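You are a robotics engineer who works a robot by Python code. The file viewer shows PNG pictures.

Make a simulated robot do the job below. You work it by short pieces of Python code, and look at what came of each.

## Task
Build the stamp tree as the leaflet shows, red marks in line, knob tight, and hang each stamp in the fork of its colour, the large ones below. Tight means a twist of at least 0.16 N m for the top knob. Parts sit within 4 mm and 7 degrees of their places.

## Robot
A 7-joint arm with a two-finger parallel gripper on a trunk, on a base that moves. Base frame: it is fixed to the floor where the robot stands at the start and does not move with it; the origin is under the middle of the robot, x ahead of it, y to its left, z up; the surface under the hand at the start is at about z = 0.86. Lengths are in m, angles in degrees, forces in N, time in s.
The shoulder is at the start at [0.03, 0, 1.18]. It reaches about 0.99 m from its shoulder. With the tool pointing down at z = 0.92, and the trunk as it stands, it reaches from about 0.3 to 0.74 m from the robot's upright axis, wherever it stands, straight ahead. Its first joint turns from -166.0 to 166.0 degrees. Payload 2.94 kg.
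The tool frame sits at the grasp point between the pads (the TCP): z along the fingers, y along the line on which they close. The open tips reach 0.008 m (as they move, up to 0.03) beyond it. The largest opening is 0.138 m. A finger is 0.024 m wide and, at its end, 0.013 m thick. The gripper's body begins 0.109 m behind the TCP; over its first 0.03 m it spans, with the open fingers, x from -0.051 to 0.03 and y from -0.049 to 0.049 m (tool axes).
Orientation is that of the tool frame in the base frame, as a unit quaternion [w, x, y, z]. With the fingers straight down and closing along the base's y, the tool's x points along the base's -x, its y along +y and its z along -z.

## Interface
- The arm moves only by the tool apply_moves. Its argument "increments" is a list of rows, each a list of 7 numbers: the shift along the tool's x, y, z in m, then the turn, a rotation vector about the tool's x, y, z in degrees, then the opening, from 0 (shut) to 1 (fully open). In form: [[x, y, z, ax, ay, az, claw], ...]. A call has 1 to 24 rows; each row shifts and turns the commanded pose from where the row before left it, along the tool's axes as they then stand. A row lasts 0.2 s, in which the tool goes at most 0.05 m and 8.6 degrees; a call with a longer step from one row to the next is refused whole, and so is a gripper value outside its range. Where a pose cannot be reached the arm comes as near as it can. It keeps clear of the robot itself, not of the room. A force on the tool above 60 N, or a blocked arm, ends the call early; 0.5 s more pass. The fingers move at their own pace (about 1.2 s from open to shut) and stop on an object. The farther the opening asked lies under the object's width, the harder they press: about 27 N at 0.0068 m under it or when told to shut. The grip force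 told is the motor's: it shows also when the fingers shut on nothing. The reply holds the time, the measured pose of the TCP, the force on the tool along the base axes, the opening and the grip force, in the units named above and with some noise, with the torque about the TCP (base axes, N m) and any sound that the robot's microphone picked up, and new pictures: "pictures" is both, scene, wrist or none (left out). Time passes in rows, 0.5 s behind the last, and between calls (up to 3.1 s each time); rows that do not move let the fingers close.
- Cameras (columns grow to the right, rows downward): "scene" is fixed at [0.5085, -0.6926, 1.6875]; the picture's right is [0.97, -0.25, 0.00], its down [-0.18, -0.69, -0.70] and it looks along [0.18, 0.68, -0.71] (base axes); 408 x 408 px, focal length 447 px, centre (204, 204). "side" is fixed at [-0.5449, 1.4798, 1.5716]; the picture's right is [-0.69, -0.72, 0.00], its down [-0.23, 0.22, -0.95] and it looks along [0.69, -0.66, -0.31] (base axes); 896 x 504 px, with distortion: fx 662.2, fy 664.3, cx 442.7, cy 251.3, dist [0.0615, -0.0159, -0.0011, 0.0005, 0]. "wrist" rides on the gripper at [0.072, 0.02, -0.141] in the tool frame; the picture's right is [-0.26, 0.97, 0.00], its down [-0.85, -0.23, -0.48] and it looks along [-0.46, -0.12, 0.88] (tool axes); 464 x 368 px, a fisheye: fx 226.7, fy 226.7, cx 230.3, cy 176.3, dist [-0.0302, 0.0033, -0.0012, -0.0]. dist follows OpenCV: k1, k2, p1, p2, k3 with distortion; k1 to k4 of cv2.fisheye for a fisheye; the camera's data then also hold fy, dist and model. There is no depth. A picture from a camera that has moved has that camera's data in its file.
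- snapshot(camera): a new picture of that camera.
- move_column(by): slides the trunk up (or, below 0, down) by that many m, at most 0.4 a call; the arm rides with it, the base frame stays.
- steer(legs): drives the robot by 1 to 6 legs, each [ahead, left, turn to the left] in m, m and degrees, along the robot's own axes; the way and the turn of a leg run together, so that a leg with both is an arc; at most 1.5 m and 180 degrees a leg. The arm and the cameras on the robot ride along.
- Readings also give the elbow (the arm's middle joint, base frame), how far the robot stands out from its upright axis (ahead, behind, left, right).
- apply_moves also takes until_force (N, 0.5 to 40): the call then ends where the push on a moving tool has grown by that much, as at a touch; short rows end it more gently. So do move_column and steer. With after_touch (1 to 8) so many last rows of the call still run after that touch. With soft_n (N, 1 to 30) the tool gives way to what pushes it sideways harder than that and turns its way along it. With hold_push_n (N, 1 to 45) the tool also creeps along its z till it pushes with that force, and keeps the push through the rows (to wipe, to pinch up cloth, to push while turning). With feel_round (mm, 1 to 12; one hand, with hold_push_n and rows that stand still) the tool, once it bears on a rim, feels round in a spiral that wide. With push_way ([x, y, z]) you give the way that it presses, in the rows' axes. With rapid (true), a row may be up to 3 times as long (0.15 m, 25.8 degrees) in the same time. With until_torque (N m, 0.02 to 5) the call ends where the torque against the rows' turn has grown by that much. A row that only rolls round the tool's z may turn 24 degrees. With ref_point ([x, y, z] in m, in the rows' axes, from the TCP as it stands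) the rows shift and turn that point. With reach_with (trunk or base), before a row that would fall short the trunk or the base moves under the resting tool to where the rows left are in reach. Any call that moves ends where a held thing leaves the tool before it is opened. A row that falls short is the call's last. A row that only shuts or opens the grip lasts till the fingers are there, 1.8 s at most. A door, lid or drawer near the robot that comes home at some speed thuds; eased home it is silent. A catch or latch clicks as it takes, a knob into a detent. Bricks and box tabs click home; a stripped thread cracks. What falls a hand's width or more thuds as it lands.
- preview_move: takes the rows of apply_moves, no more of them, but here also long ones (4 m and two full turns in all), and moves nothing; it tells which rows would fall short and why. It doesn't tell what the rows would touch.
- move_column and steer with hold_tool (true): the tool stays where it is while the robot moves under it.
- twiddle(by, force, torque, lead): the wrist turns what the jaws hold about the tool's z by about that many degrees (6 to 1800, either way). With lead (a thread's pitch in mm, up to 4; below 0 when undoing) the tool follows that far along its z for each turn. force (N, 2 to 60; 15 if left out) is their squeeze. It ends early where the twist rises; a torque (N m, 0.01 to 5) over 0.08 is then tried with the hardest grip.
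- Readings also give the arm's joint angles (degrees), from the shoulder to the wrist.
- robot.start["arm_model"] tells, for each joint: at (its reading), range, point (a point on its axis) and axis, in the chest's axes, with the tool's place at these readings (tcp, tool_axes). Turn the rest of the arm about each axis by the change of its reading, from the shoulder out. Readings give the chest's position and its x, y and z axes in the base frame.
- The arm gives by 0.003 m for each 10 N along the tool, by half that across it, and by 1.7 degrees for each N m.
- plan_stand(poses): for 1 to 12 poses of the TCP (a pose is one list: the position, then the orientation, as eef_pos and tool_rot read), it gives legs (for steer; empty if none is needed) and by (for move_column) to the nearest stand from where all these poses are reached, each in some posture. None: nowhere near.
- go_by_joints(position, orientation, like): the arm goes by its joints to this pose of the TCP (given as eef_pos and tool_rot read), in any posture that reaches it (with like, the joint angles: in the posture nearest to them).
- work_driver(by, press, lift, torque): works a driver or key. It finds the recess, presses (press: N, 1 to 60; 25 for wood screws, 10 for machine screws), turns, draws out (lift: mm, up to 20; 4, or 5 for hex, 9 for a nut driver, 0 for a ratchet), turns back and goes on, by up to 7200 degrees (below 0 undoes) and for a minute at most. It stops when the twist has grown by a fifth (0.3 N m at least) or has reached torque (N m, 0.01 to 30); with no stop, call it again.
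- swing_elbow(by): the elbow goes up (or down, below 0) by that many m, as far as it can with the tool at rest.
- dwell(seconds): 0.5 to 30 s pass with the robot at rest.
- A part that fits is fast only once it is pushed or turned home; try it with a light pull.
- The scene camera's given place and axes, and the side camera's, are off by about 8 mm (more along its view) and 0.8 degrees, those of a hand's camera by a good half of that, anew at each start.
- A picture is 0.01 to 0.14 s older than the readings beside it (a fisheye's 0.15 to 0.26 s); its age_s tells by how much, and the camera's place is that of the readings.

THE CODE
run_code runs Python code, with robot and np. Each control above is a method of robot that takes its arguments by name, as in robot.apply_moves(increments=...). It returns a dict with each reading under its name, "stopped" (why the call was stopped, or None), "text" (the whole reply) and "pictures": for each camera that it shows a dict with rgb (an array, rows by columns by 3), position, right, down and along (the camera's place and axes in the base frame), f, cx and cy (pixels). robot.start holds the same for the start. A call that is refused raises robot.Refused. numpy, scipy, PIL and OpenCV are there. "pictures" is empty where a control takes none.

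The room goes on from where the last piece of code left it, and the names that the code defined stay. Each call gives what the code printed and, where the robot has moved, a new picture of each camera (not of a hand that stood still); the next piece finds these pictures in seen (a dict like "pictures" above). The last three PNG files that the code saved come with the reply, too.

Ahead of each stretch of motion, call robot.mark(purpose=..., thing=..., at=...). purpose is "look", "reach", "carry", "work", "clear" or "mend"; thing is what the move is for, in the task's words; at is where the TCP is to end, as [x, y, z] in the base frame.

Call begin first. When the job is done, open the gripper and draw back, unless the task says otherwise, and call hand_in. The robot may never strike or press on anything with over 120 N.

Request:
begin()

```text
The code runs in /workdir/runs/start0.
t: 0.0
eef_pos: [0.3938, 0.1801, 1.1136]
tool_rot: [0.0, 0.001, 1.0, 0.0]
ft_force: [0.9, 0.3, 0.1]
ft_torque: [0.02, 0.05, 0.02]
opening: 0.1378
grasp_force: 0.0
joint angles: [-38.6, 8.4, -13.2, 111.8, 2.2, 60.0, 24.4]
elbow: [0.1025, 0.0487, 1.531]
trunk travel left (down, up): [-0.4, 0.054]
robot x, y, heading: [-0.0006, -0.0007, -0.2]
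stands out: [0.444, 0.283, 0.283, 0.283]
chest position: [-0.0007, -0.0009, 1.18]
chest axes: [[1.0, 0.0, 0.0], [0.0, 1.0, 0.0], [0.0, 0.0, 1.0]]
at 0 s; pictures: scene, wrist, side
```

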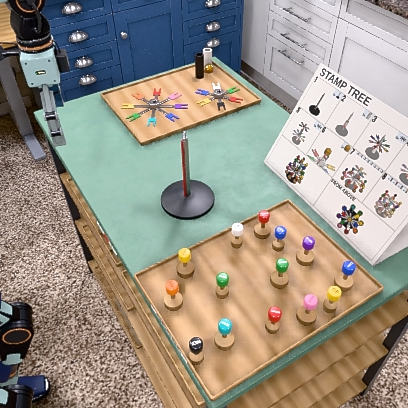

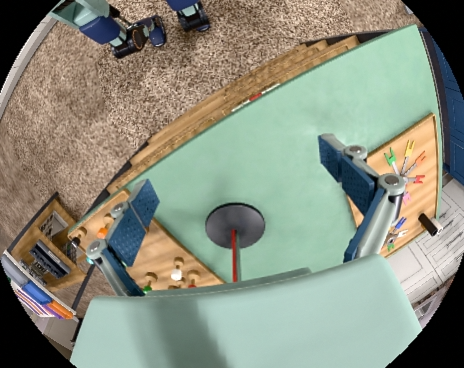

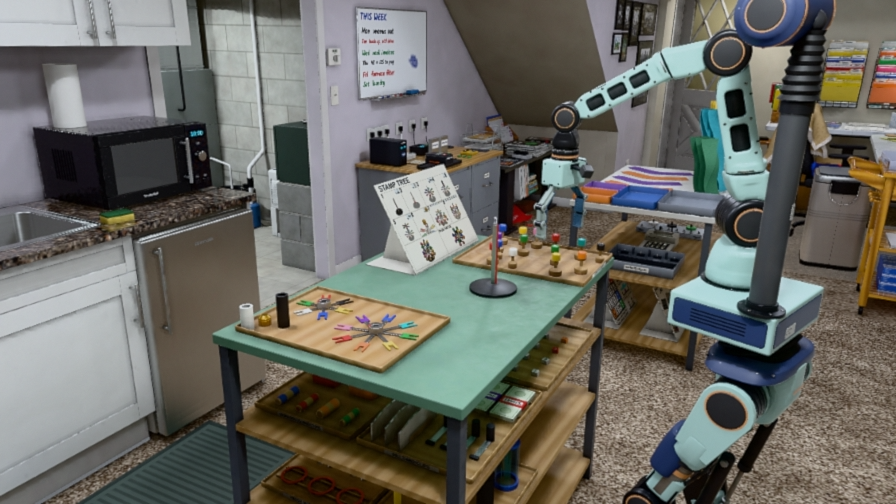

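```python
import cv2, json
from PIL import Image
print(robot.start.keys())
print(robot.start['text'])
print(robot.start['arm_model'])
for k,v in robot.start['pictures'].items():
    print(k,{a:(b if a!='rgb' else b.shape) for a,b in v.items()})
def crop(p,box,s,name):
    im=Image.fromarray(p['rgb'] if isinstance(p,dict) else p).crop(box)
    im=im.resize((int(im.width*s),int(im.height*s)),Image.BICUBIC); im.save(name)
P=robot.start['pictures']
crop(P['scene'],(250,50,408,280),5,'a.png')
crop(P['scene'],(90,35,280,160),6,'b.png')
crop(P['scene'],(130,120,390,408),4,'c.png')
```

```text
dict_keys(['stopped', 'text', 't', 'eef_pos', 'tool_rot', 'ft_force', 'ft_torque', 'opening', 'grasp_force', 'joint angles', 'elbow', 'trunk travel left (down, up)', 'robot x, y, heading', 'stands out', 'chest position', 'chest axes', 'pictures', 'arm_model'])
t: 0.0
eef_pos: [0.3938, 0.1801, 1.1136]
tool_rot: [0.0, 0.001, 1.0, 0.0]
ft_force: [0.9, 0.3, 0.1]
ft_torque: [0.02, 0.05, 0.02]
opening: 0.1378
grasp_force: 0.0
joint angles: [-38.6, 8.4, -13.2, 111.8, 2.2, 60.0, 24.4]
elbow: [0.1025, 0.0487, 1.531]
trunk travel left (down, up): [-0.4, 0.054]
robot x, y, heading: [-0.0006, -0.0007, -0.2]
stands out: [0.444, 0.283, 0.283, 0.283]
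chest position: [-0.0007, -0.0009, 1.18]
chest axes: [[1.0, 0.0, 0.0], [0.0, 1.0, 0.0], [0.0, 0.0, 1.0]]
{'at': [-38.55, 8.43, -13.19, 111.82, 2.22, 59.99, 24.39], 'range': [[-164.0, 164.0], [-84.0, 118.0], [-147.0, 147.0], [2.0, 147.0], [-164.0, 164.0], [-115.0, 115.0], [-172.0, 172.0]], 'point': [[0.03, 0.0, -0.14], [0.03, 0.0, 0.0], [0.0424, 0.0099, 0.1068], [0.1019, 0.0473, 0.3512], [0.2052, 0.0956, 0.3248], [0.3929, 0.1808, 0.2058], [0.3929, 0.1808, 0.1358]], 'axis': [[0.0, 0.0, -1.0], [-0.6232, 0.782, 0.0], [0.1146, 0.0913, 0.9892], [-0.4303, 0.9021, -0.0334], [0.7886, 0.3577, -0.5002], [-0.413, 0.9107, 0.0001], [-0.0001, 0.0001, -1.0]], 'slides': [False, False, False, False, False, False, False], 'tcp': [0.3929, 0.1808, -0.0662], 'tool_axes': [[-1.0, -0.0001, 0.0001], [-0.0001, 1.0, 0.0001], [-0.0001, 0.0001, -1.0]]}
scene {'position': array([ 0.5085, -0.6926,  1.6875]), 'right': array([ 0.9678, -0.2517,  0.    ]), 'down': array([-0.1789, -0.688 , -0.7033]), 'along': array([ 0.177 ,  0.6807, -0.7109]), 'f': 446.8, 'cx': 204.0, 'cy': 204.0, 'age_s': 0.064, 'rgb': (408, 408, 3)}
wrist {'position': array([0.3206, 0.1993, 1.2557]), 'right': array([ 2.611e-01,  9.653e-01, -5.000e-04]), 'down': array([ 0.8489, -0.2293,  0.4762]), 'along': array([ 0.4595, -0.1247, -0.8793]), 'f': 226.7, 'cx': 230.3, 'cy': 176.3, 'fy': 226.7, 'dist': array([-0.0302,  0.0033, -0.0012, -0.    ]), 'model': 'fisheye', 'age_s': 0.228, 'rgb': (368, 464, 3)}
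side {'position': array([-0.5449,  1.4798,  1.5716]), 'right': array([-0.6905, -0.7234,  0.    ]), 'down': array([-0.2272,  0.2168, -0.9494]), 'along': array([ 0.6868, -0.6555, -0.314 ]), 'f': 662.2, 'cx': 442.7, 'cy': 251.3, 'fy': 664.3, 'dist': array([ 0.0615, -0.0159, -0.0011,  0.0005,  0.    ]), 'model': 'radial', 'age_s': 0.123, 'rgb': (504, 896, 3)}
at 0 s; pictures: a.png, b.png, c.png
```

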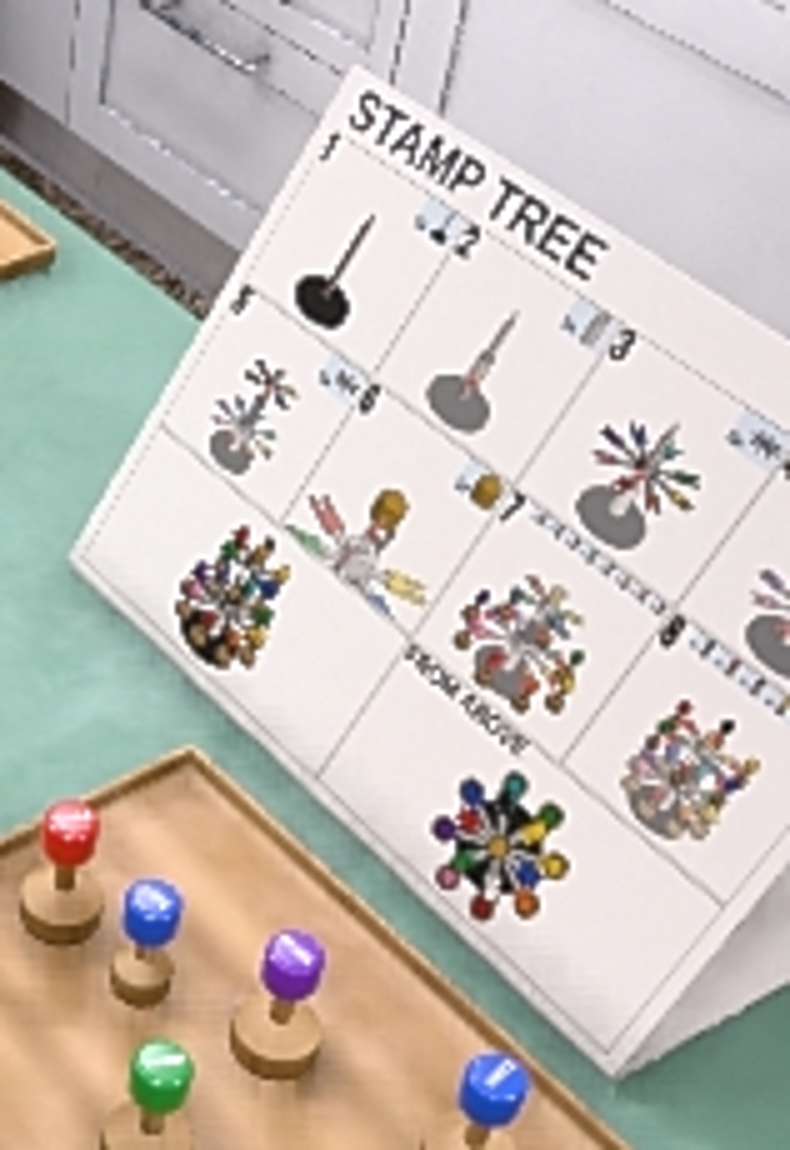

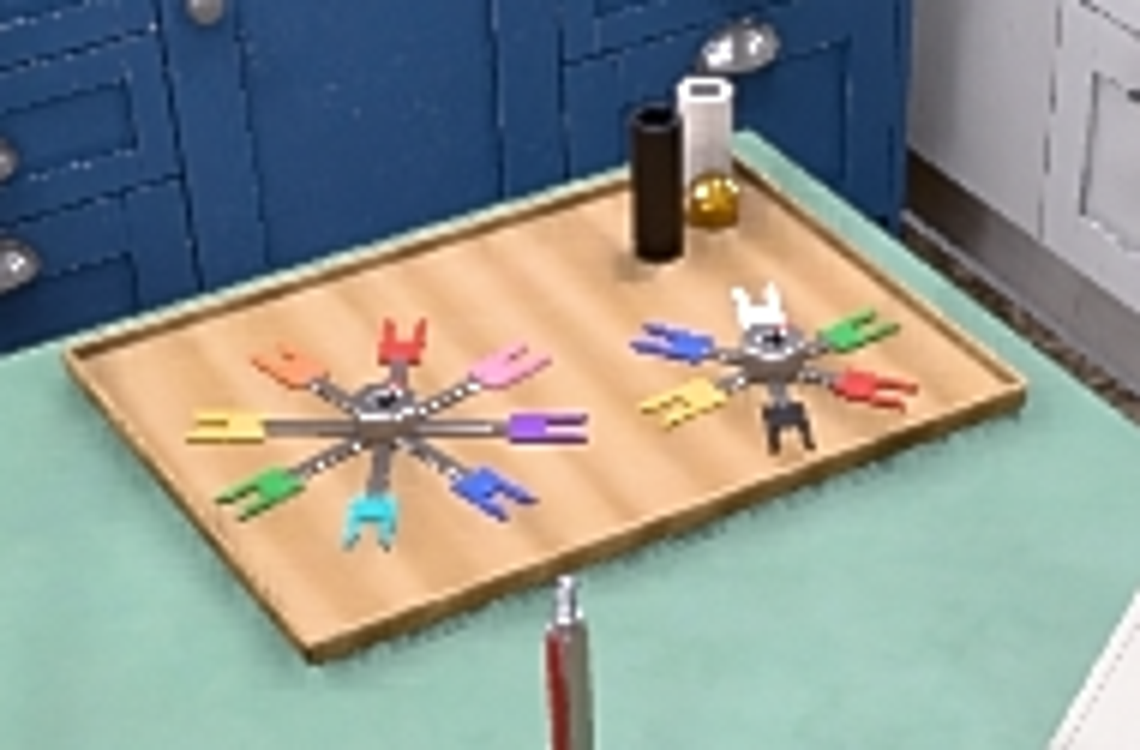

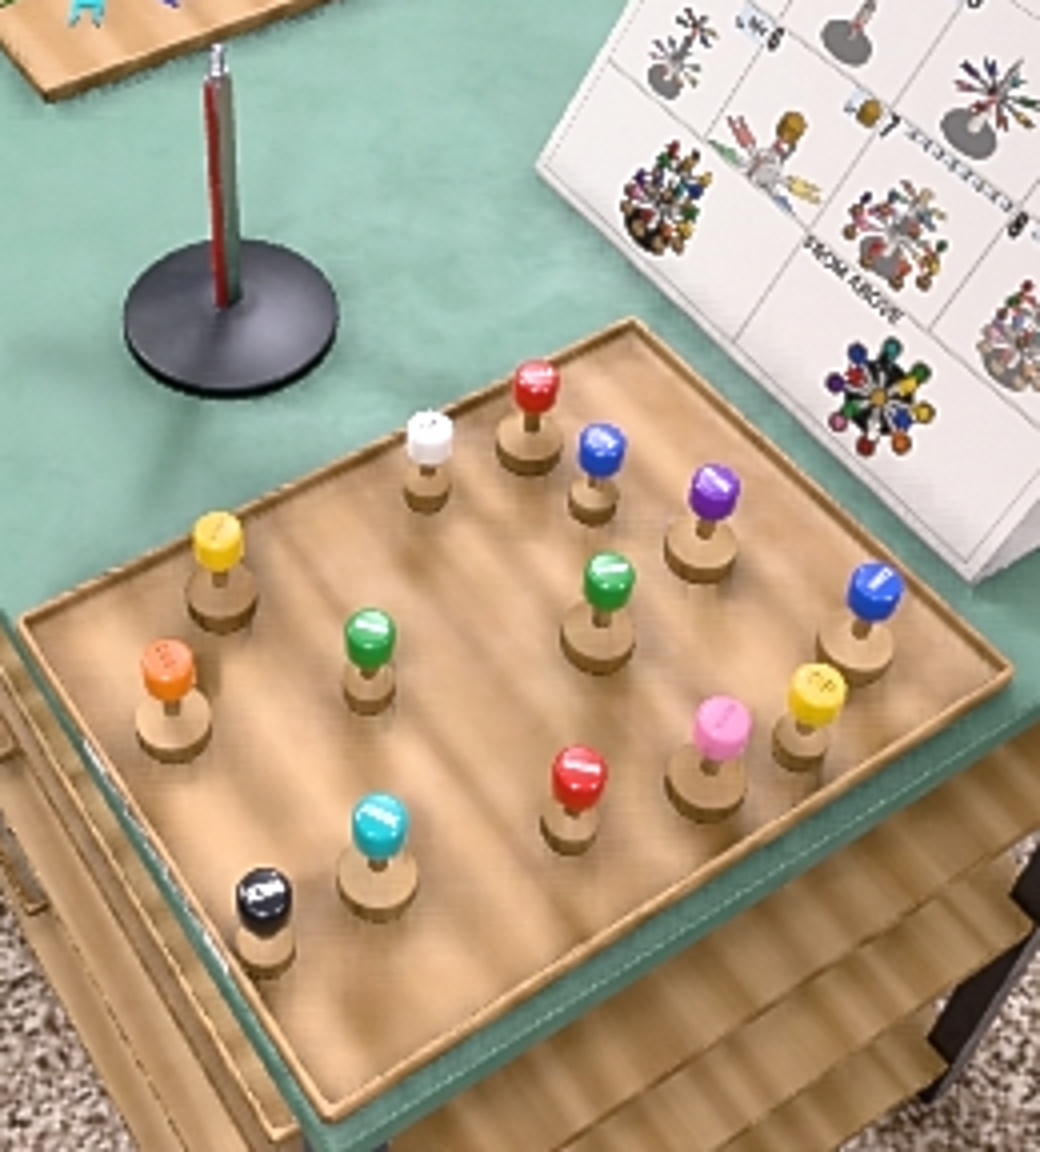

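```python
def avg(cam,n=8):
    ps=[robot.snapshot(camera=cam)['pictures'][cam] for i in range(n)]
    p=dict(ps[-1]); p['rgb']=np.mean([q['rgb'].astype(float) for q in ps],0).round().astype(np.uint8)
    p['position']=np.mean([q['position'] for q in ps],0)
    return p
S0=avg('scene',12); D0=avg('side',12); W0=avg('wrist',8)
crop(D0,(360,155,490,280),8,'a.png')
crop(D0,(225,275,460,380),6,'b.png')
crop(D0,(445,205,620,305),7,'c.png')
print(robot.snapshot(camera='scene')['text'])
```

```text
taken
at 0 s; pictures: a.png, b.png, c.png
```

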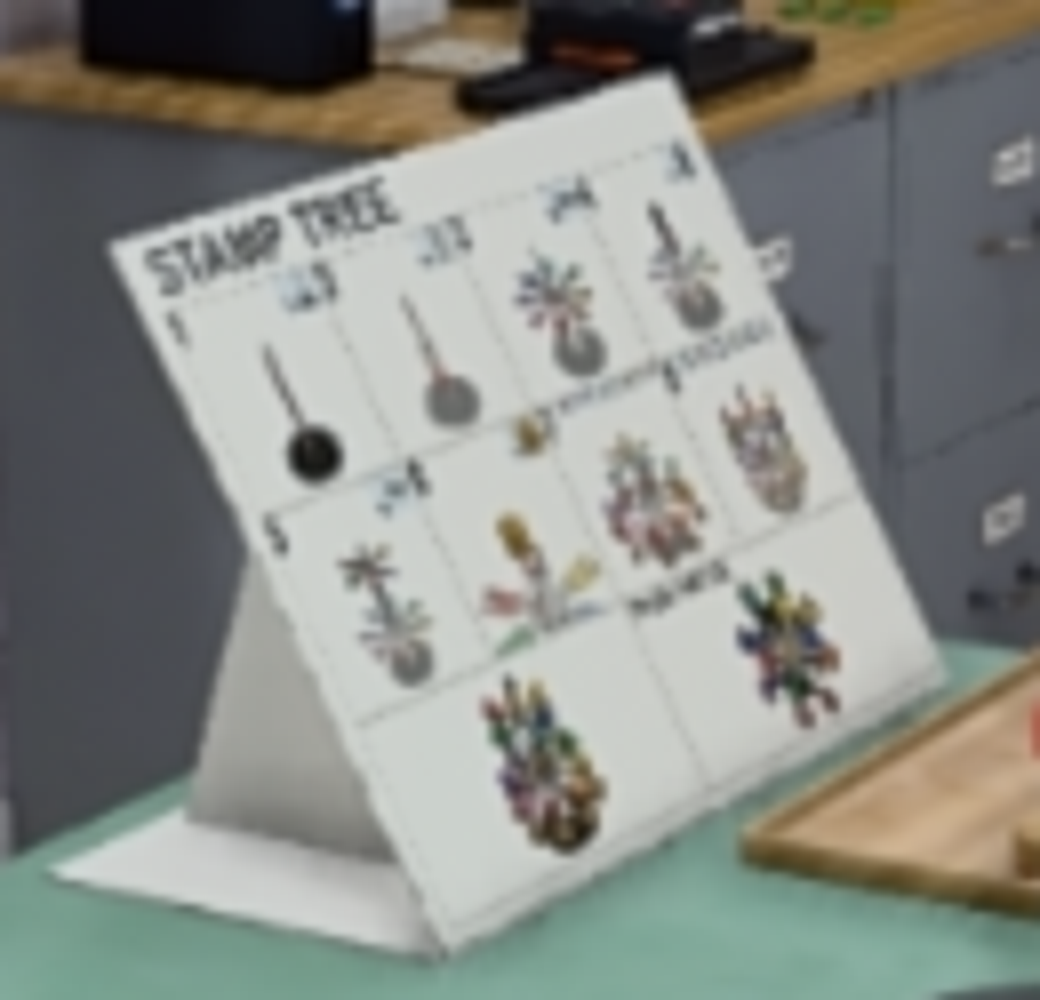

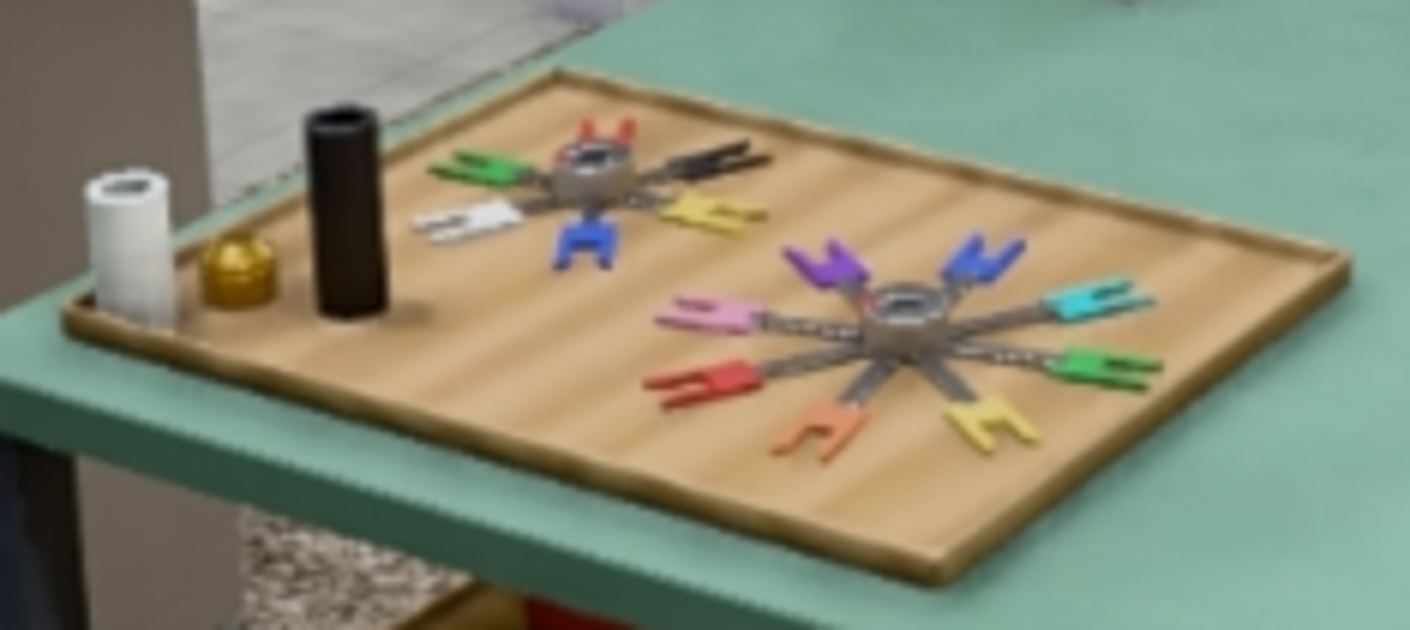

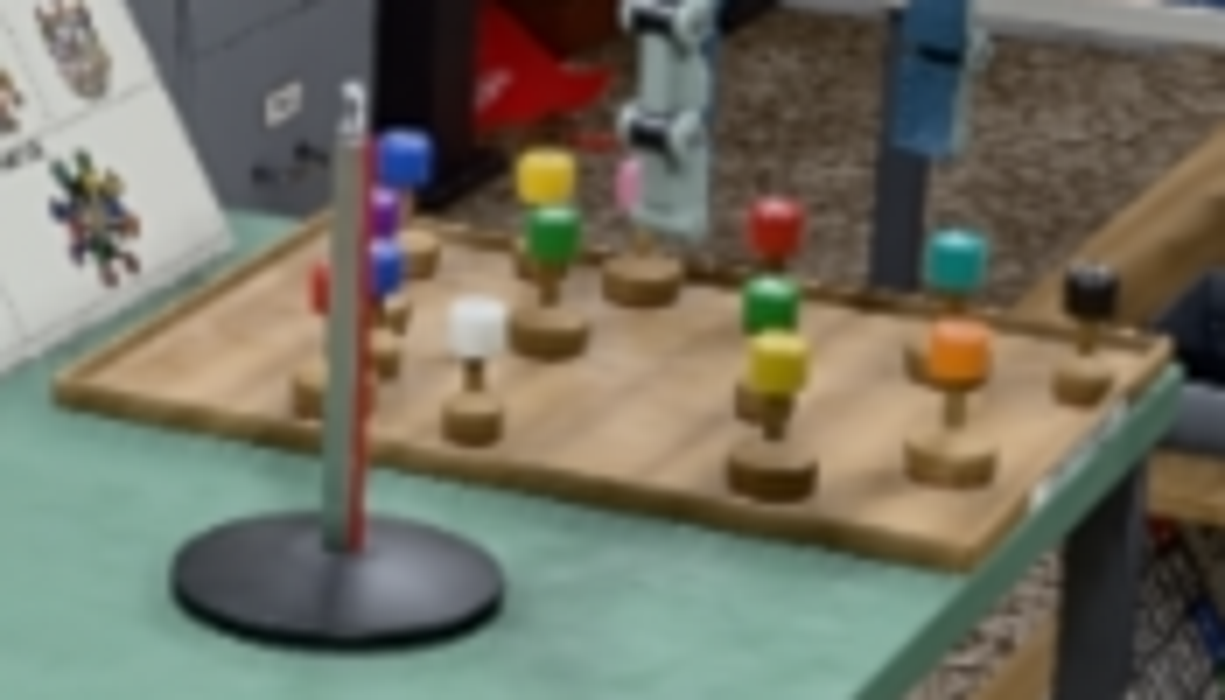

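```python
from scipy.spatial.transform import Rotation as Rot
from scipy.optimize import least_squares
def camR(p): return np.array([p['right'],p['down'],p['along']],float)
def proj(p,X):
    X=np.atleast_2d(np.array(X,float)); c=(X-p['position'])@camR(p).T
    m=p.get('model'); fx=p['f']; fy=p.get('fy',fx)
    if m=='fisheye':
        r=np.hypot(c[:,0],c[:,1]); th=np.arctan2(r,c[:,2]); k=p['dist']
        td=th*(1+k[0]*th**2+k[1]*th**4+k[2]*th**6+k[3]*th**8)
        x=c[:,0]/np.maximum(r,1e-12)*td; y=c[:,1]/np.maximum(r,1e-12)*td
    else:
        x=c[:,0]/c[:,2]; y=c[:,1]/c[:,2]
        if m=='radial':
            k1,k2,p1,p2,k3=p['dist']; r2=x*x+y*y; g=1+k1*r2+k2*r2**2+k3*r2**3
            x,y=x*g+2*p1*x*y+p2*(r2+2*x*x), y*g+p1*(r2+2*y*y)+2*p2*x*y
    return np.c_[x*fx+p['cx'],y*fy+p['cy']]
def ray(p,uv):
    uv=np.atleast_2d(np.array(uv,float)); m=p.get('model'); fx=p['f']; fy=p.get('fy',fx)
    x=(uv[:,0]-p['cx'])/fx; y=(uv[:,1]-p['cy'])/fy
    if m=='fisheye':
        td=np.hypot(x,y); th=td.copy(); k=p['dist']
        for i in range(20): th=td/(1+k[0]*th**2+k[1]*th**4+k[2]*th**6+k[3]*th**8)
        s=np.sin(th)/np.maximum(td,1e-12); d=np.c_[x*s,y*s,np.cos(th)]
    else:
        if m=='radial':
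            k1,k2,p1,p2,k3=p['dist']; x0,y0=x.copy(),y.copy()
            for i in range(20):
                r2=x*x+y*y; g=1+k1*r2+k2*r2**2+k3*r2**3
                x,y=(x0-2*p1*x*y-p2*(r2+2*x*x))/g,(y0-p1*(r2+2*y*y)-2*p2*x*y)/g
        d=np.c_[x,y,np.ones_like(x)]
    d=d@camR(p); return d/np.linalg.norm(d,axis=1)[:,None]
def atz(p,uv,z):
    d=ray(p,uv); return (p['position']+d*((z-p['position'][2])/d[:,2])[:,None]).squeeze()
def tri(obs):
    A=np.zeros((3,3));b=np.zeros(3)
    for p,uv in obs:
        d=ray(p,uv)[0]; M=np.eye(3)-np.outer(d,d); A+=M; b+=M@p['position']
    X=np.linalg.solve(A,b)
    return X,[np.round(proj(p,X)[0]-uv,1) for p,uv in obs]
def c2p(box,s,xy): return np.array([box[0]+xy[0]/s-0.5, box[1]+xy[1]/s-0.5])
np.set_printoptions(precision=4,suppress=True,linewidth=160)
sb=((90,35),6); sc=((130,120),4); sa=((250,50),5); da=((360,155),8); db=((225,275),6); dc=((445,205),7)
pairs={
'post top':(c2p(*sc,(218,48)),c2p(*dc,(352,86))),
'post foot':(c2p(*sc,(230,303)),c2p(*dc,(340,545))),
'white top':(c2p(*sb,(705,89)),c2p(*db,(127,186))),
'black top':(c2p(*sb,(655,117)),c2p(*db,(343,118))),
'knob':(c2p(*sb,(714,198)),c2p(*db,(239,268))),
'big hub':(c2p(*sb,(385,400)),c2p(*db,(905,303))),
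'small hub':(c2p(*sb,(772,340)),c2p(*db,(594,155))),
'tray c1':(c2p(*sb,(66,352)),c2p(*db,(940,565))),
'tray c2':(c2p(*sb,(313,648)),c2p(*db,(1348,255))),
'tray c3':(c2p(*sb,(1025,383)),c2p(*db,(560,68))),
'stray c1':(c2p(*sc,(20,622)),c2p(*dc,(970,548))),
'stray c2':(c2p(*sc,(632,318)),c2p(*dc,(55,382))),
'stray c4':(c2p(*sc,(330,1115)),c2p(*dc,(1170,340))),
'black st':(c2p(*sc,(263,890)),c2p(*dc,(1092,270))),
'orange st':(c2p(*sc,(166,658)),c2p(*dc,(960,326))),
'white st':(c2p(*sc,(430,426)),c2p(*dc,(478,303))),
'blueL st':(c2p(*sc,(877,580)),c2p(*dc,(407,135))),
'leaf TL':(c2p(*sa,(355,65)),c2p(*da,(108,243))),
'leaf BL':(c2p(*sa,(70,560)),c2p(*da,(445,955))),
'leaf BR':(c2p(*sa,(615,1072)),c2p(*da,(945,680))),
}
T={}
for k,(a,b) in pairs.items():
    X,r=tri([(S0,a),(D0,b)]); T[k]=X; print(k,X,r)
def rect(p,O,U,V,w,h):
    uu,vv=np.meshgrid(np.linspace(0,1,w),np.linspace(0,1,h))
    X=O+uu.reshape(-1,1)*U+vv.reshape(-1,1)*V
    q=proj(p,X).astype(np.float32)
    return cv2.remap(p['rgb'],q[:,0].reshape(h,w),q[:,1].reshape(h,w),cv2.INTER_CUBIC)
O=T['leaf TL'];V=T['leaf BL']-O;U=T['leaf BR']-T['leaf BL']
Image.fromarray(rect(S0,O,U,V,1300,1000)).save('a.png')
Image.fromarray(rect(D0,O,U,V,1300,1000)).save('b.png')
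crop(W0,(0,0,464,368),3,'c.png')
```

```text
post top [0.67   0.1216 1.0777] [array([-1.4,  2.1]), array([-1.4, -1.4])]
post foot [0.6712 0.1203 0.8777] [array([-1.2,  1.5]), array([-1.4, -1.1])]
white top [0.9003 0.7814 0.9303] [array([-0.7,  1.7]), array([-1.5, -2.1])]
black top [0.8511 0.7082 0.9544] [array([-0.8,  1.7]), array([-1.5, -2.1])]
knob [0.8944 0.7385 0.8822] [array([-0.8,  1.7]), array([-1.6, -2.1])]
big hub [0.6628 0.5643 0.8863] [array([-1. ,  1.7]), array([-1.8, -1.9])]
small hub [0.8823 0.568  0.8876] [array([-0.9,  1.6]), array([-1.4, -1.7])]
tray c1 [0.499  0.6786 0.8727] [array([-1.3,  1.8]), array([-2.6, -2.3])]
tray c2 [0.5924 0.3772 0.872 ] [array([-1.2,  1.5]), array([-1.7, -1.4])]
tray c3 [1.0086 0.5038 0.8778] [array([-1.1,  2. ]), array([-1.5, -2. ])]
stray c1 [ 0.5021 -0.0875  0.8674] [array([-1.8,  1.6]), array([-1.7, -0.7])]
stray c2 [0.9194 0.0451 0.8719] [array([-1.5,  2.1]), array([-1.5, -1.5])]
stray c4 [ 0.5988 -0.3902  0.8661] [array([-1.7,  1.8]), array([-1.3, -0.5])]
black st [ 0.5898 -0.3047  0.9221] [array([-1.5,  1.5]), array([-1.2, -0.5])]
orange st [ 0.5714 -0.1737  0.9296] [array([-1.5,  1.5]), array([-1.3, -0.6])]
white st [ 0.7485 -0.0557  0.9265] [array([-1.4,  1.8]), array([-1.3, -1. ])]
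blueL st [ 0.9392 -0.2232  0.9332] [array([-1.6,  2.1]), array([-1.2, -1. ])]
leaf TL [1.0577 0.2515 1.1282] [array([-1.1,  2.3]), array([-1. , -1.7])]
leaf BL [0.9148 0.2112 0.8641] [array([-1.3,  2. ]), array([-1.5, -1.6])]
leaf BR [ 1.0313 -0.1924  0.8628] [array([-1.9,  2.5]), array([-1.5, -1.4])]
at 0 s; pictures: a.png, b.png, c.png
```

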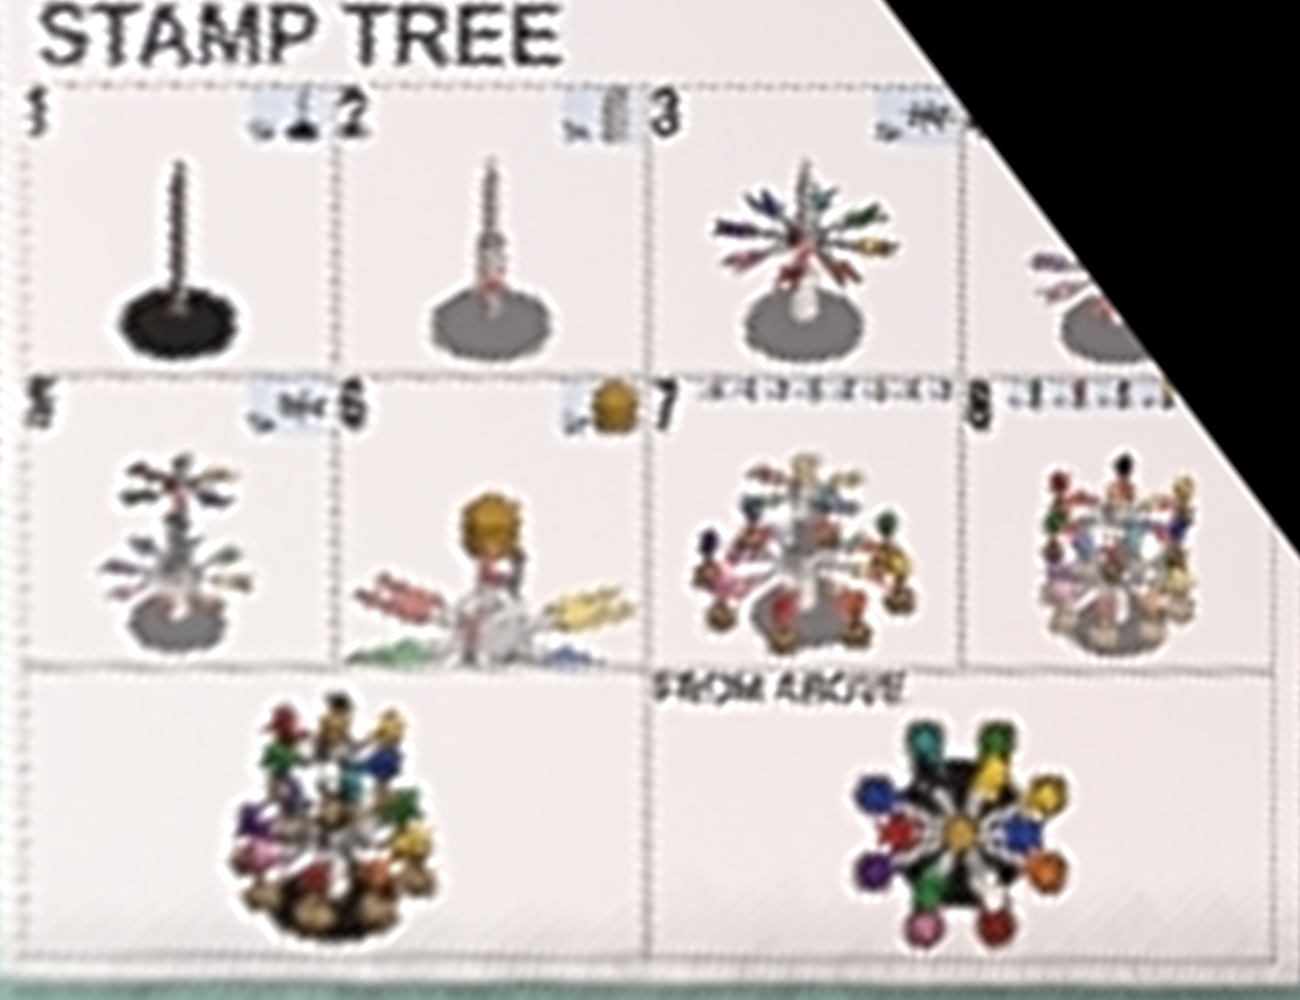

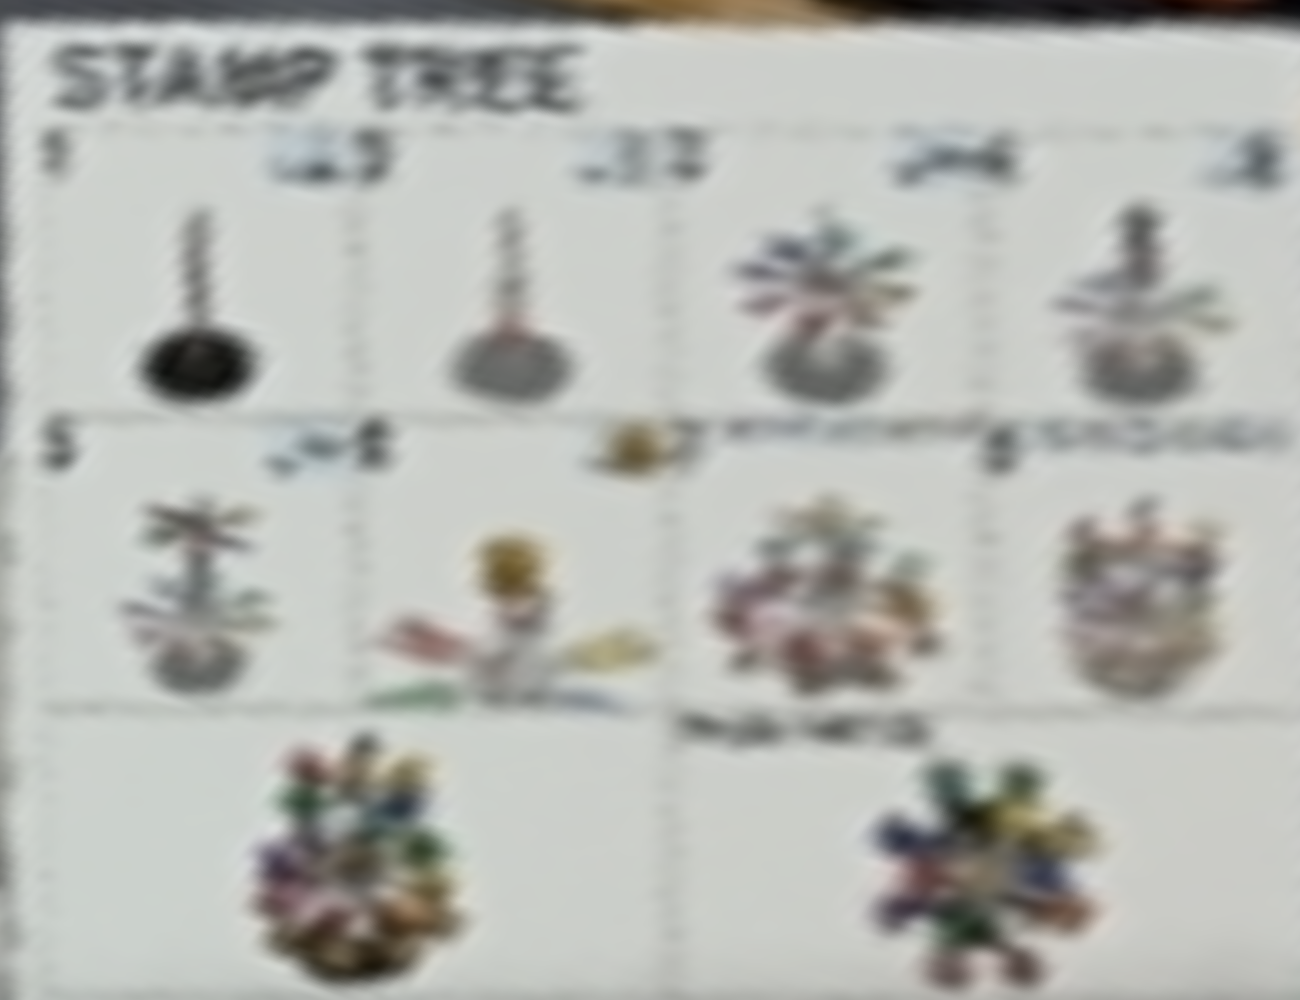

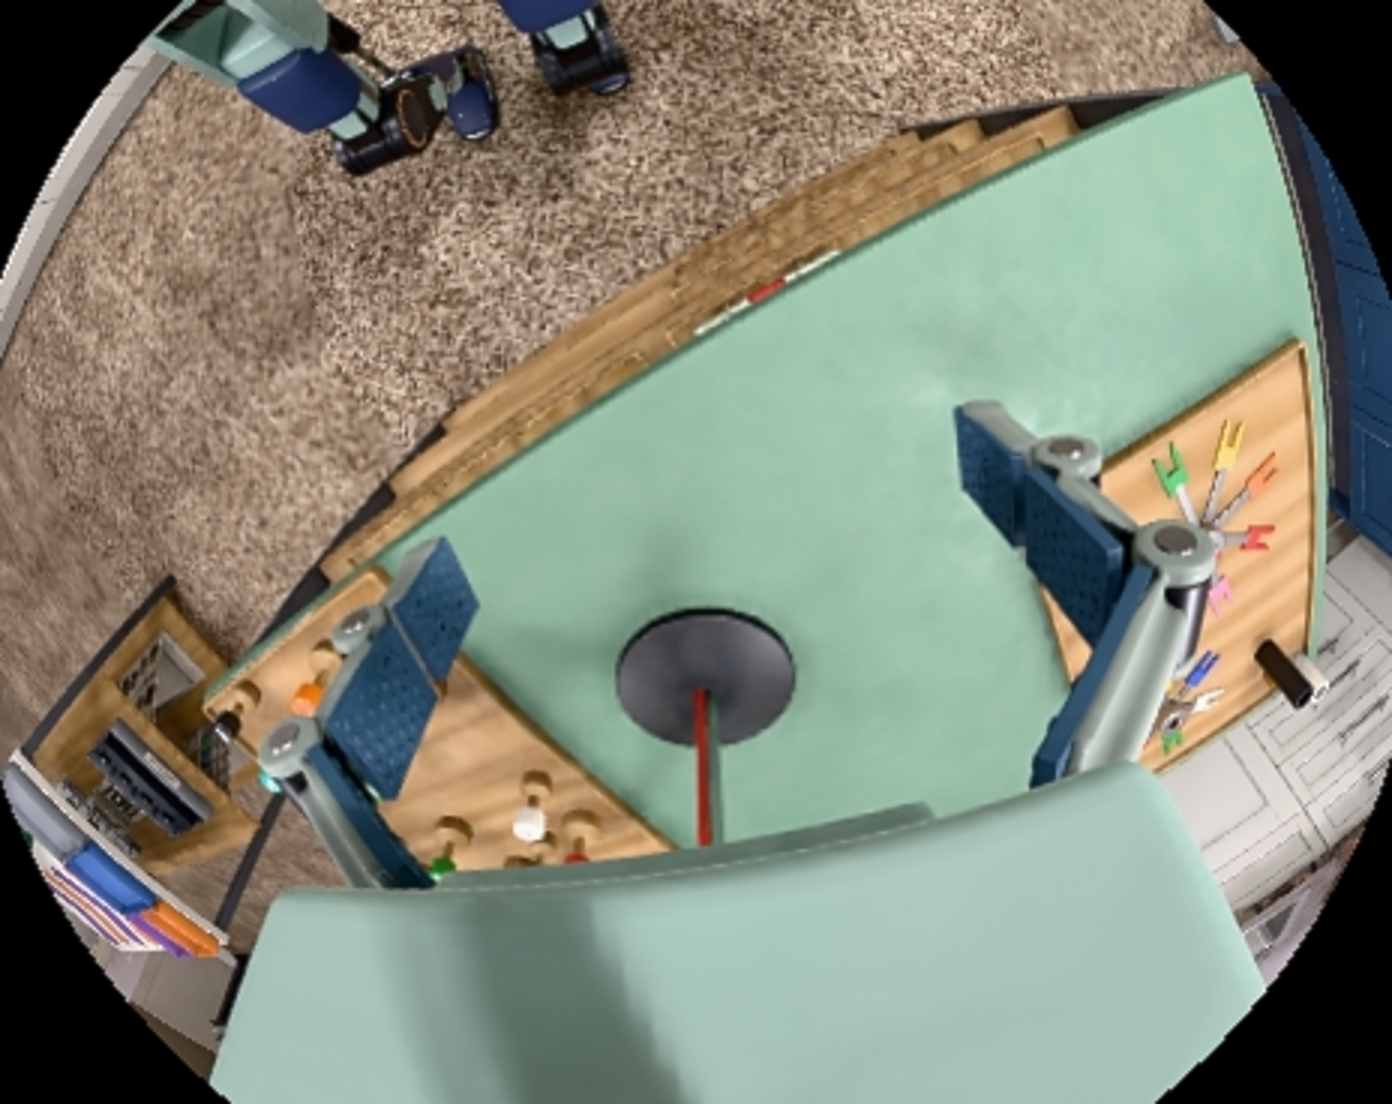

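```python
crop(S0,(0,0,408,408),3,'a.png')
crop(D0,(0,200,896,504),1.7,'b.png')
crop(W0,(364,0,464,260),5,'c.png')
for n,p,uv in [('NL side',D0,(463,410)),('FL side',D0,(213,333)),('NL scene',S0,(34,111)),('FL scene',S0,(214,57)),('NR scene',S0,(209,406)),('NR side',D0,(613,258)),('NL wrist',W0,(416,24))]:
    print(n,atz(p,uv,0.86))
def qm(R):
    q=Rot.from_matrix(R).as_quat(); return [q[3],q[0],q[1],q[2]]
def mq(q): return Rot.from_quat([q[1],q[2],q[3],q[0]]).as_matrix()
down=[0,0,1,0]
for k in ['white top','black top','knob','small hub','big hub','blueL st']:
    r=robot.plan_stand(poses=[list(T[k]+[0,0,0.02])+down]); print(k,r['text'])
    r=robot.plan_stand(poses=[list(T[k]+[0,0,0.02])+down,[0.67,0.12,1.15]+down]); print(k,'+post',r['text'])
```

```text
NL side [0.2607 0.6552 0.86  ]
FL side [0.9391 0.8513 0.86  ]
NL scene [0.2828 0.6555 0.86  ]
FL scene [0.9529 0.863  0.86  ]
NR scene [ 0.5945 -0.3976  0.86  ]
NR side [ 0.5715 -0.3641  0.86  ]
NL wrist [0.2679 0.6337 0.86  ]
white top legs: [[0.375, 1.05, 0.0]]
by: 0.0
white top +post legs: None
by: None
black top legs: [[0.375, 1.05, 0.0]]
by: 0.0
black top +post legs: None
by: None
knob legs: [[0.45, 1.05, 0.0]]
by: 0.0
knob +post legs: None
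by: None
small hub legs: [[0.525, 1.05, 0.0]]
by: 0.0
small hub +post legs: None
by: None
big hub legs: [[0.075, 0.225, 0.0]]
by: 0.0
big hub +post legs: [[0.075, 0.225, 0.0]]
by: 0.0
blueL st legs: [[0.75, -0.675, 0.0]]
by: 0.0
blueL st +post legs: None
by: None
at 0 s; pictures: scene, wrist, side, a.png, b.png, c.png
```

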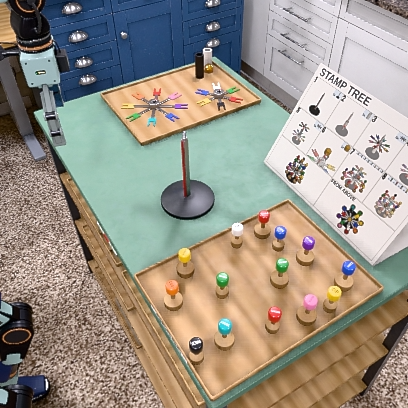

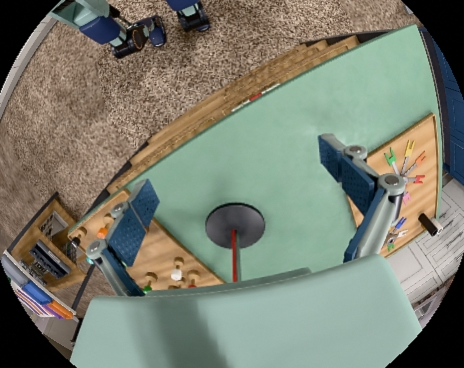

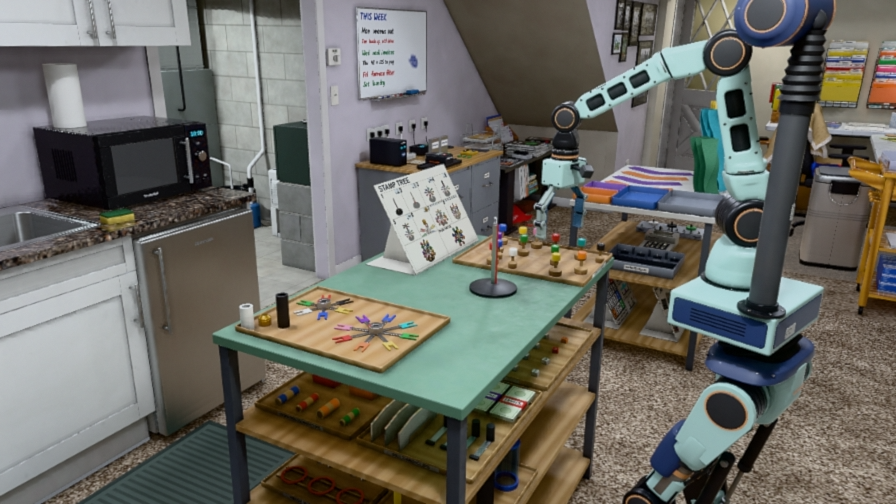

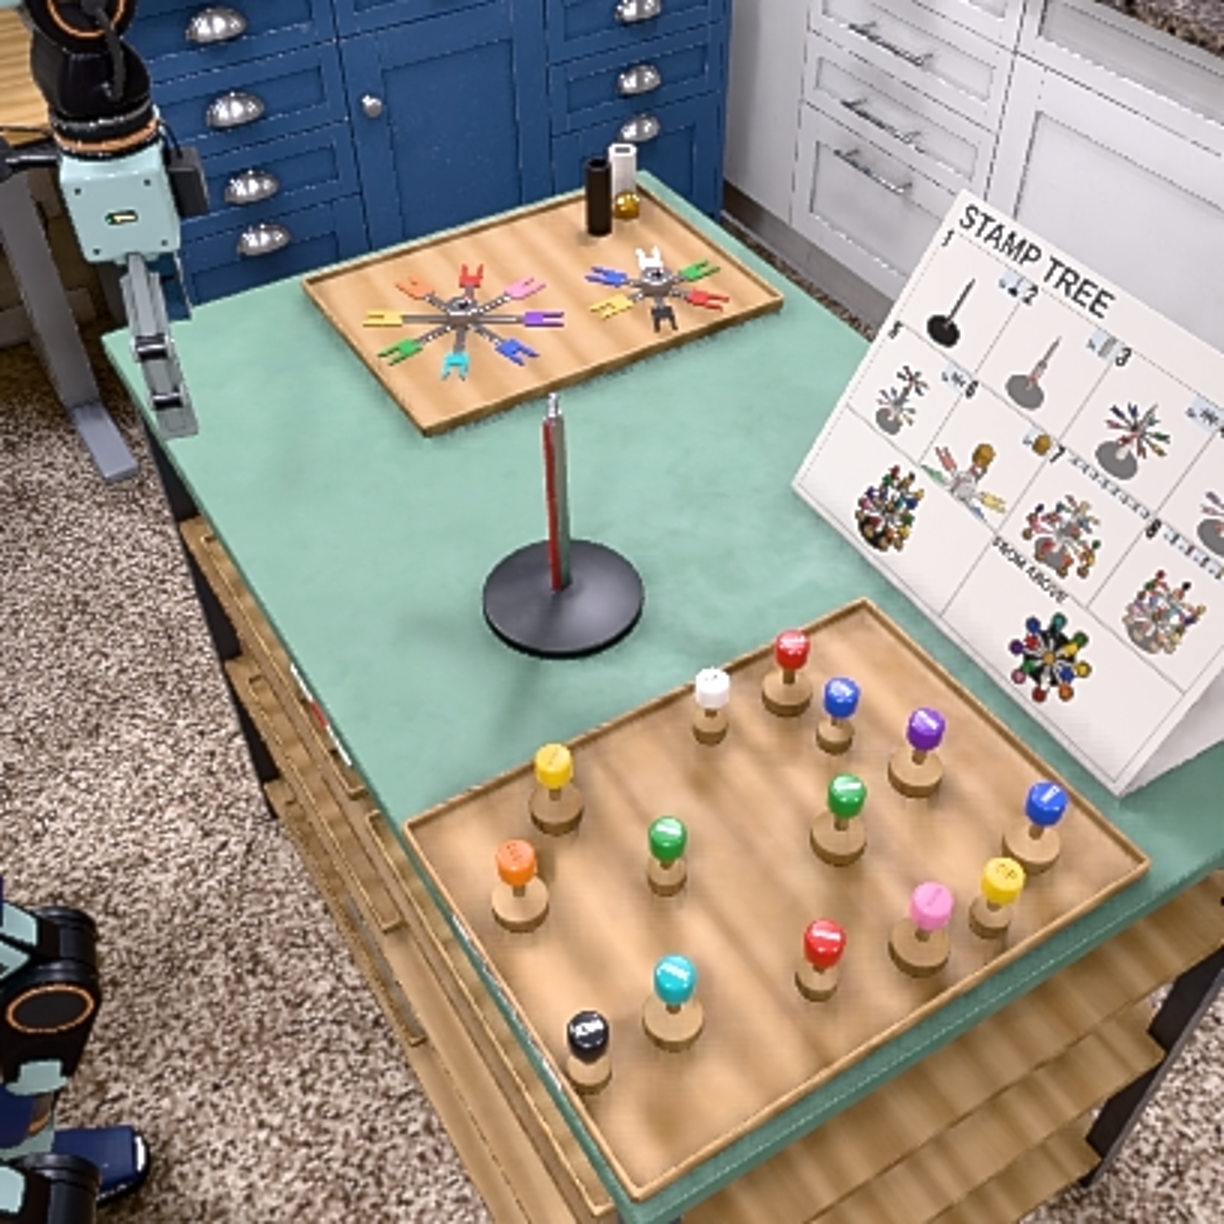

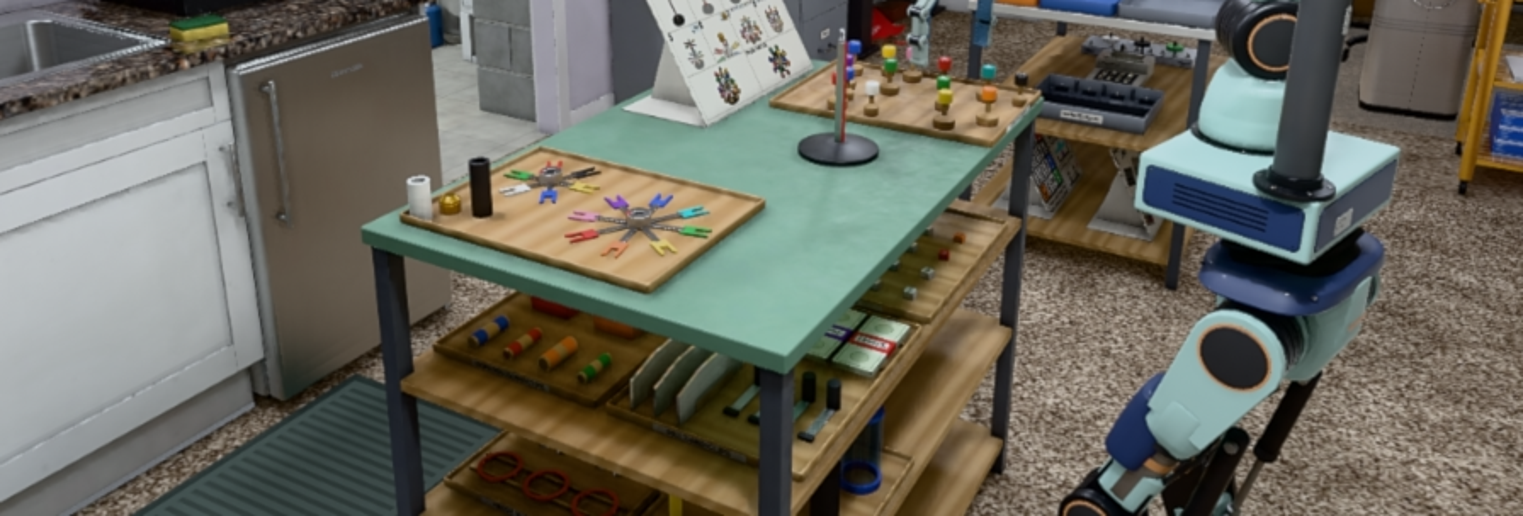

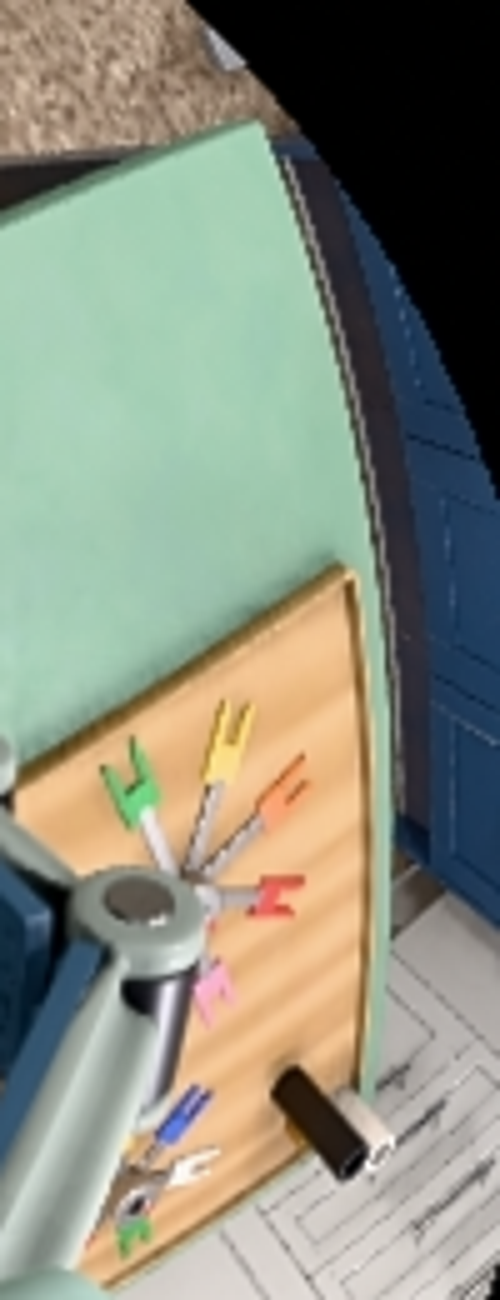

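```python
n_=np.array([np.cos(np.radians(17)),np.sin(np.radians(17))]); l_=np.array([-n_[1],n_[0]])
def uv2xy(u,v): return u*n_+v*l_
def xy2uv(p): return np.array([p[:2]@n_,p[:2]@l_])
print('desk foot',atz(S0,(40,157),0.02), atz(W0,(364+235/5,62/5),0.02))
for q in [(290,165),(350,400),(400,800)]:
    X=atz(W0,(364+q[0]/5,q[1]/5),0.0); print('plinth',X,xy2uv(X))
for q in [(345,190),(410,480),(430,850)]:
    X=atz(W0,(364+q[0]/5,q[1]/5),0.1); print('cab',X,xy2uv(X))
for i in range(6):
    r=robot.snapshot(camera='wrist'); p=r['pictures']['wrist']; print(p['position'],p['right'],p['along'],list(r.keys()))
crop(W0,(110,170,180,280),10,'a.png')
crop(W0,(305,120,385,220),10,'b.png')
crop(S0,(170,125,205,205),12,'c.png')
```

```text
desk foot [0.0911 1.5209 0.02  ] [0.0713 1.5277 0.02  ]
plinth [0.2178 1.6311 0.    ] [0.6852 1.4962]
plinth [0.5804 1.7193 0.    ] [1.0577 1.4745]
plinth [1.3245 1.9609 0.    ] [1.8399 1.4879]
cab [0.2515 1.6457 0.1   ] [0.7216 1.5003]
cab [0.687  1.7644 0.1   ] [1.1728 1.4865]
cab [1.3798 1.9686 0.1   ] [1.8951 1.4792]
[0.3206 0.1993 1.2557] [ 0.2611  0.9653 -0.0005] [ 0.4595 -0.1247 -0.8793] ['stopped', 'text', 'taken', 'pictures']
[0.3206 0.1993 1.2557] [ 0.2611  0.9653 -0.0005] [ 0.4595 -0.1247 -0.8793] ['stopped', 'text', 'taken', 'pictures']
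[0.3206 0.1993 1.2557] [ 0.2611  0.9653 -0.0005] [ 0.4595 -0.1247 -0.8793] ['stopped', 'text', 'taken', 'pictures']
[0.3206 0.1993 1.2557] [ 0.2611  0.9653 -0.0005] [ 0.4595 -0.1247 -0.8793] ['stopped', 'text', 'taken', 'pictures']
[0.3206 0.1993 1.2557] [ 0.2611  0.9653 -0.0005] [ 0.4595 -0.1247 -0.8793] ['stopped', 'text', 'taken', 'pictures']
[0.3206 0.1993 1.2557] [ 0.2611  0.9653 -0.0005] [ 0.4595 -0.1247 -0.8793] ['stopped', 'text', 'taken', 'pictures']
at 0 s; pictures: a.png, b.png, c.png
```

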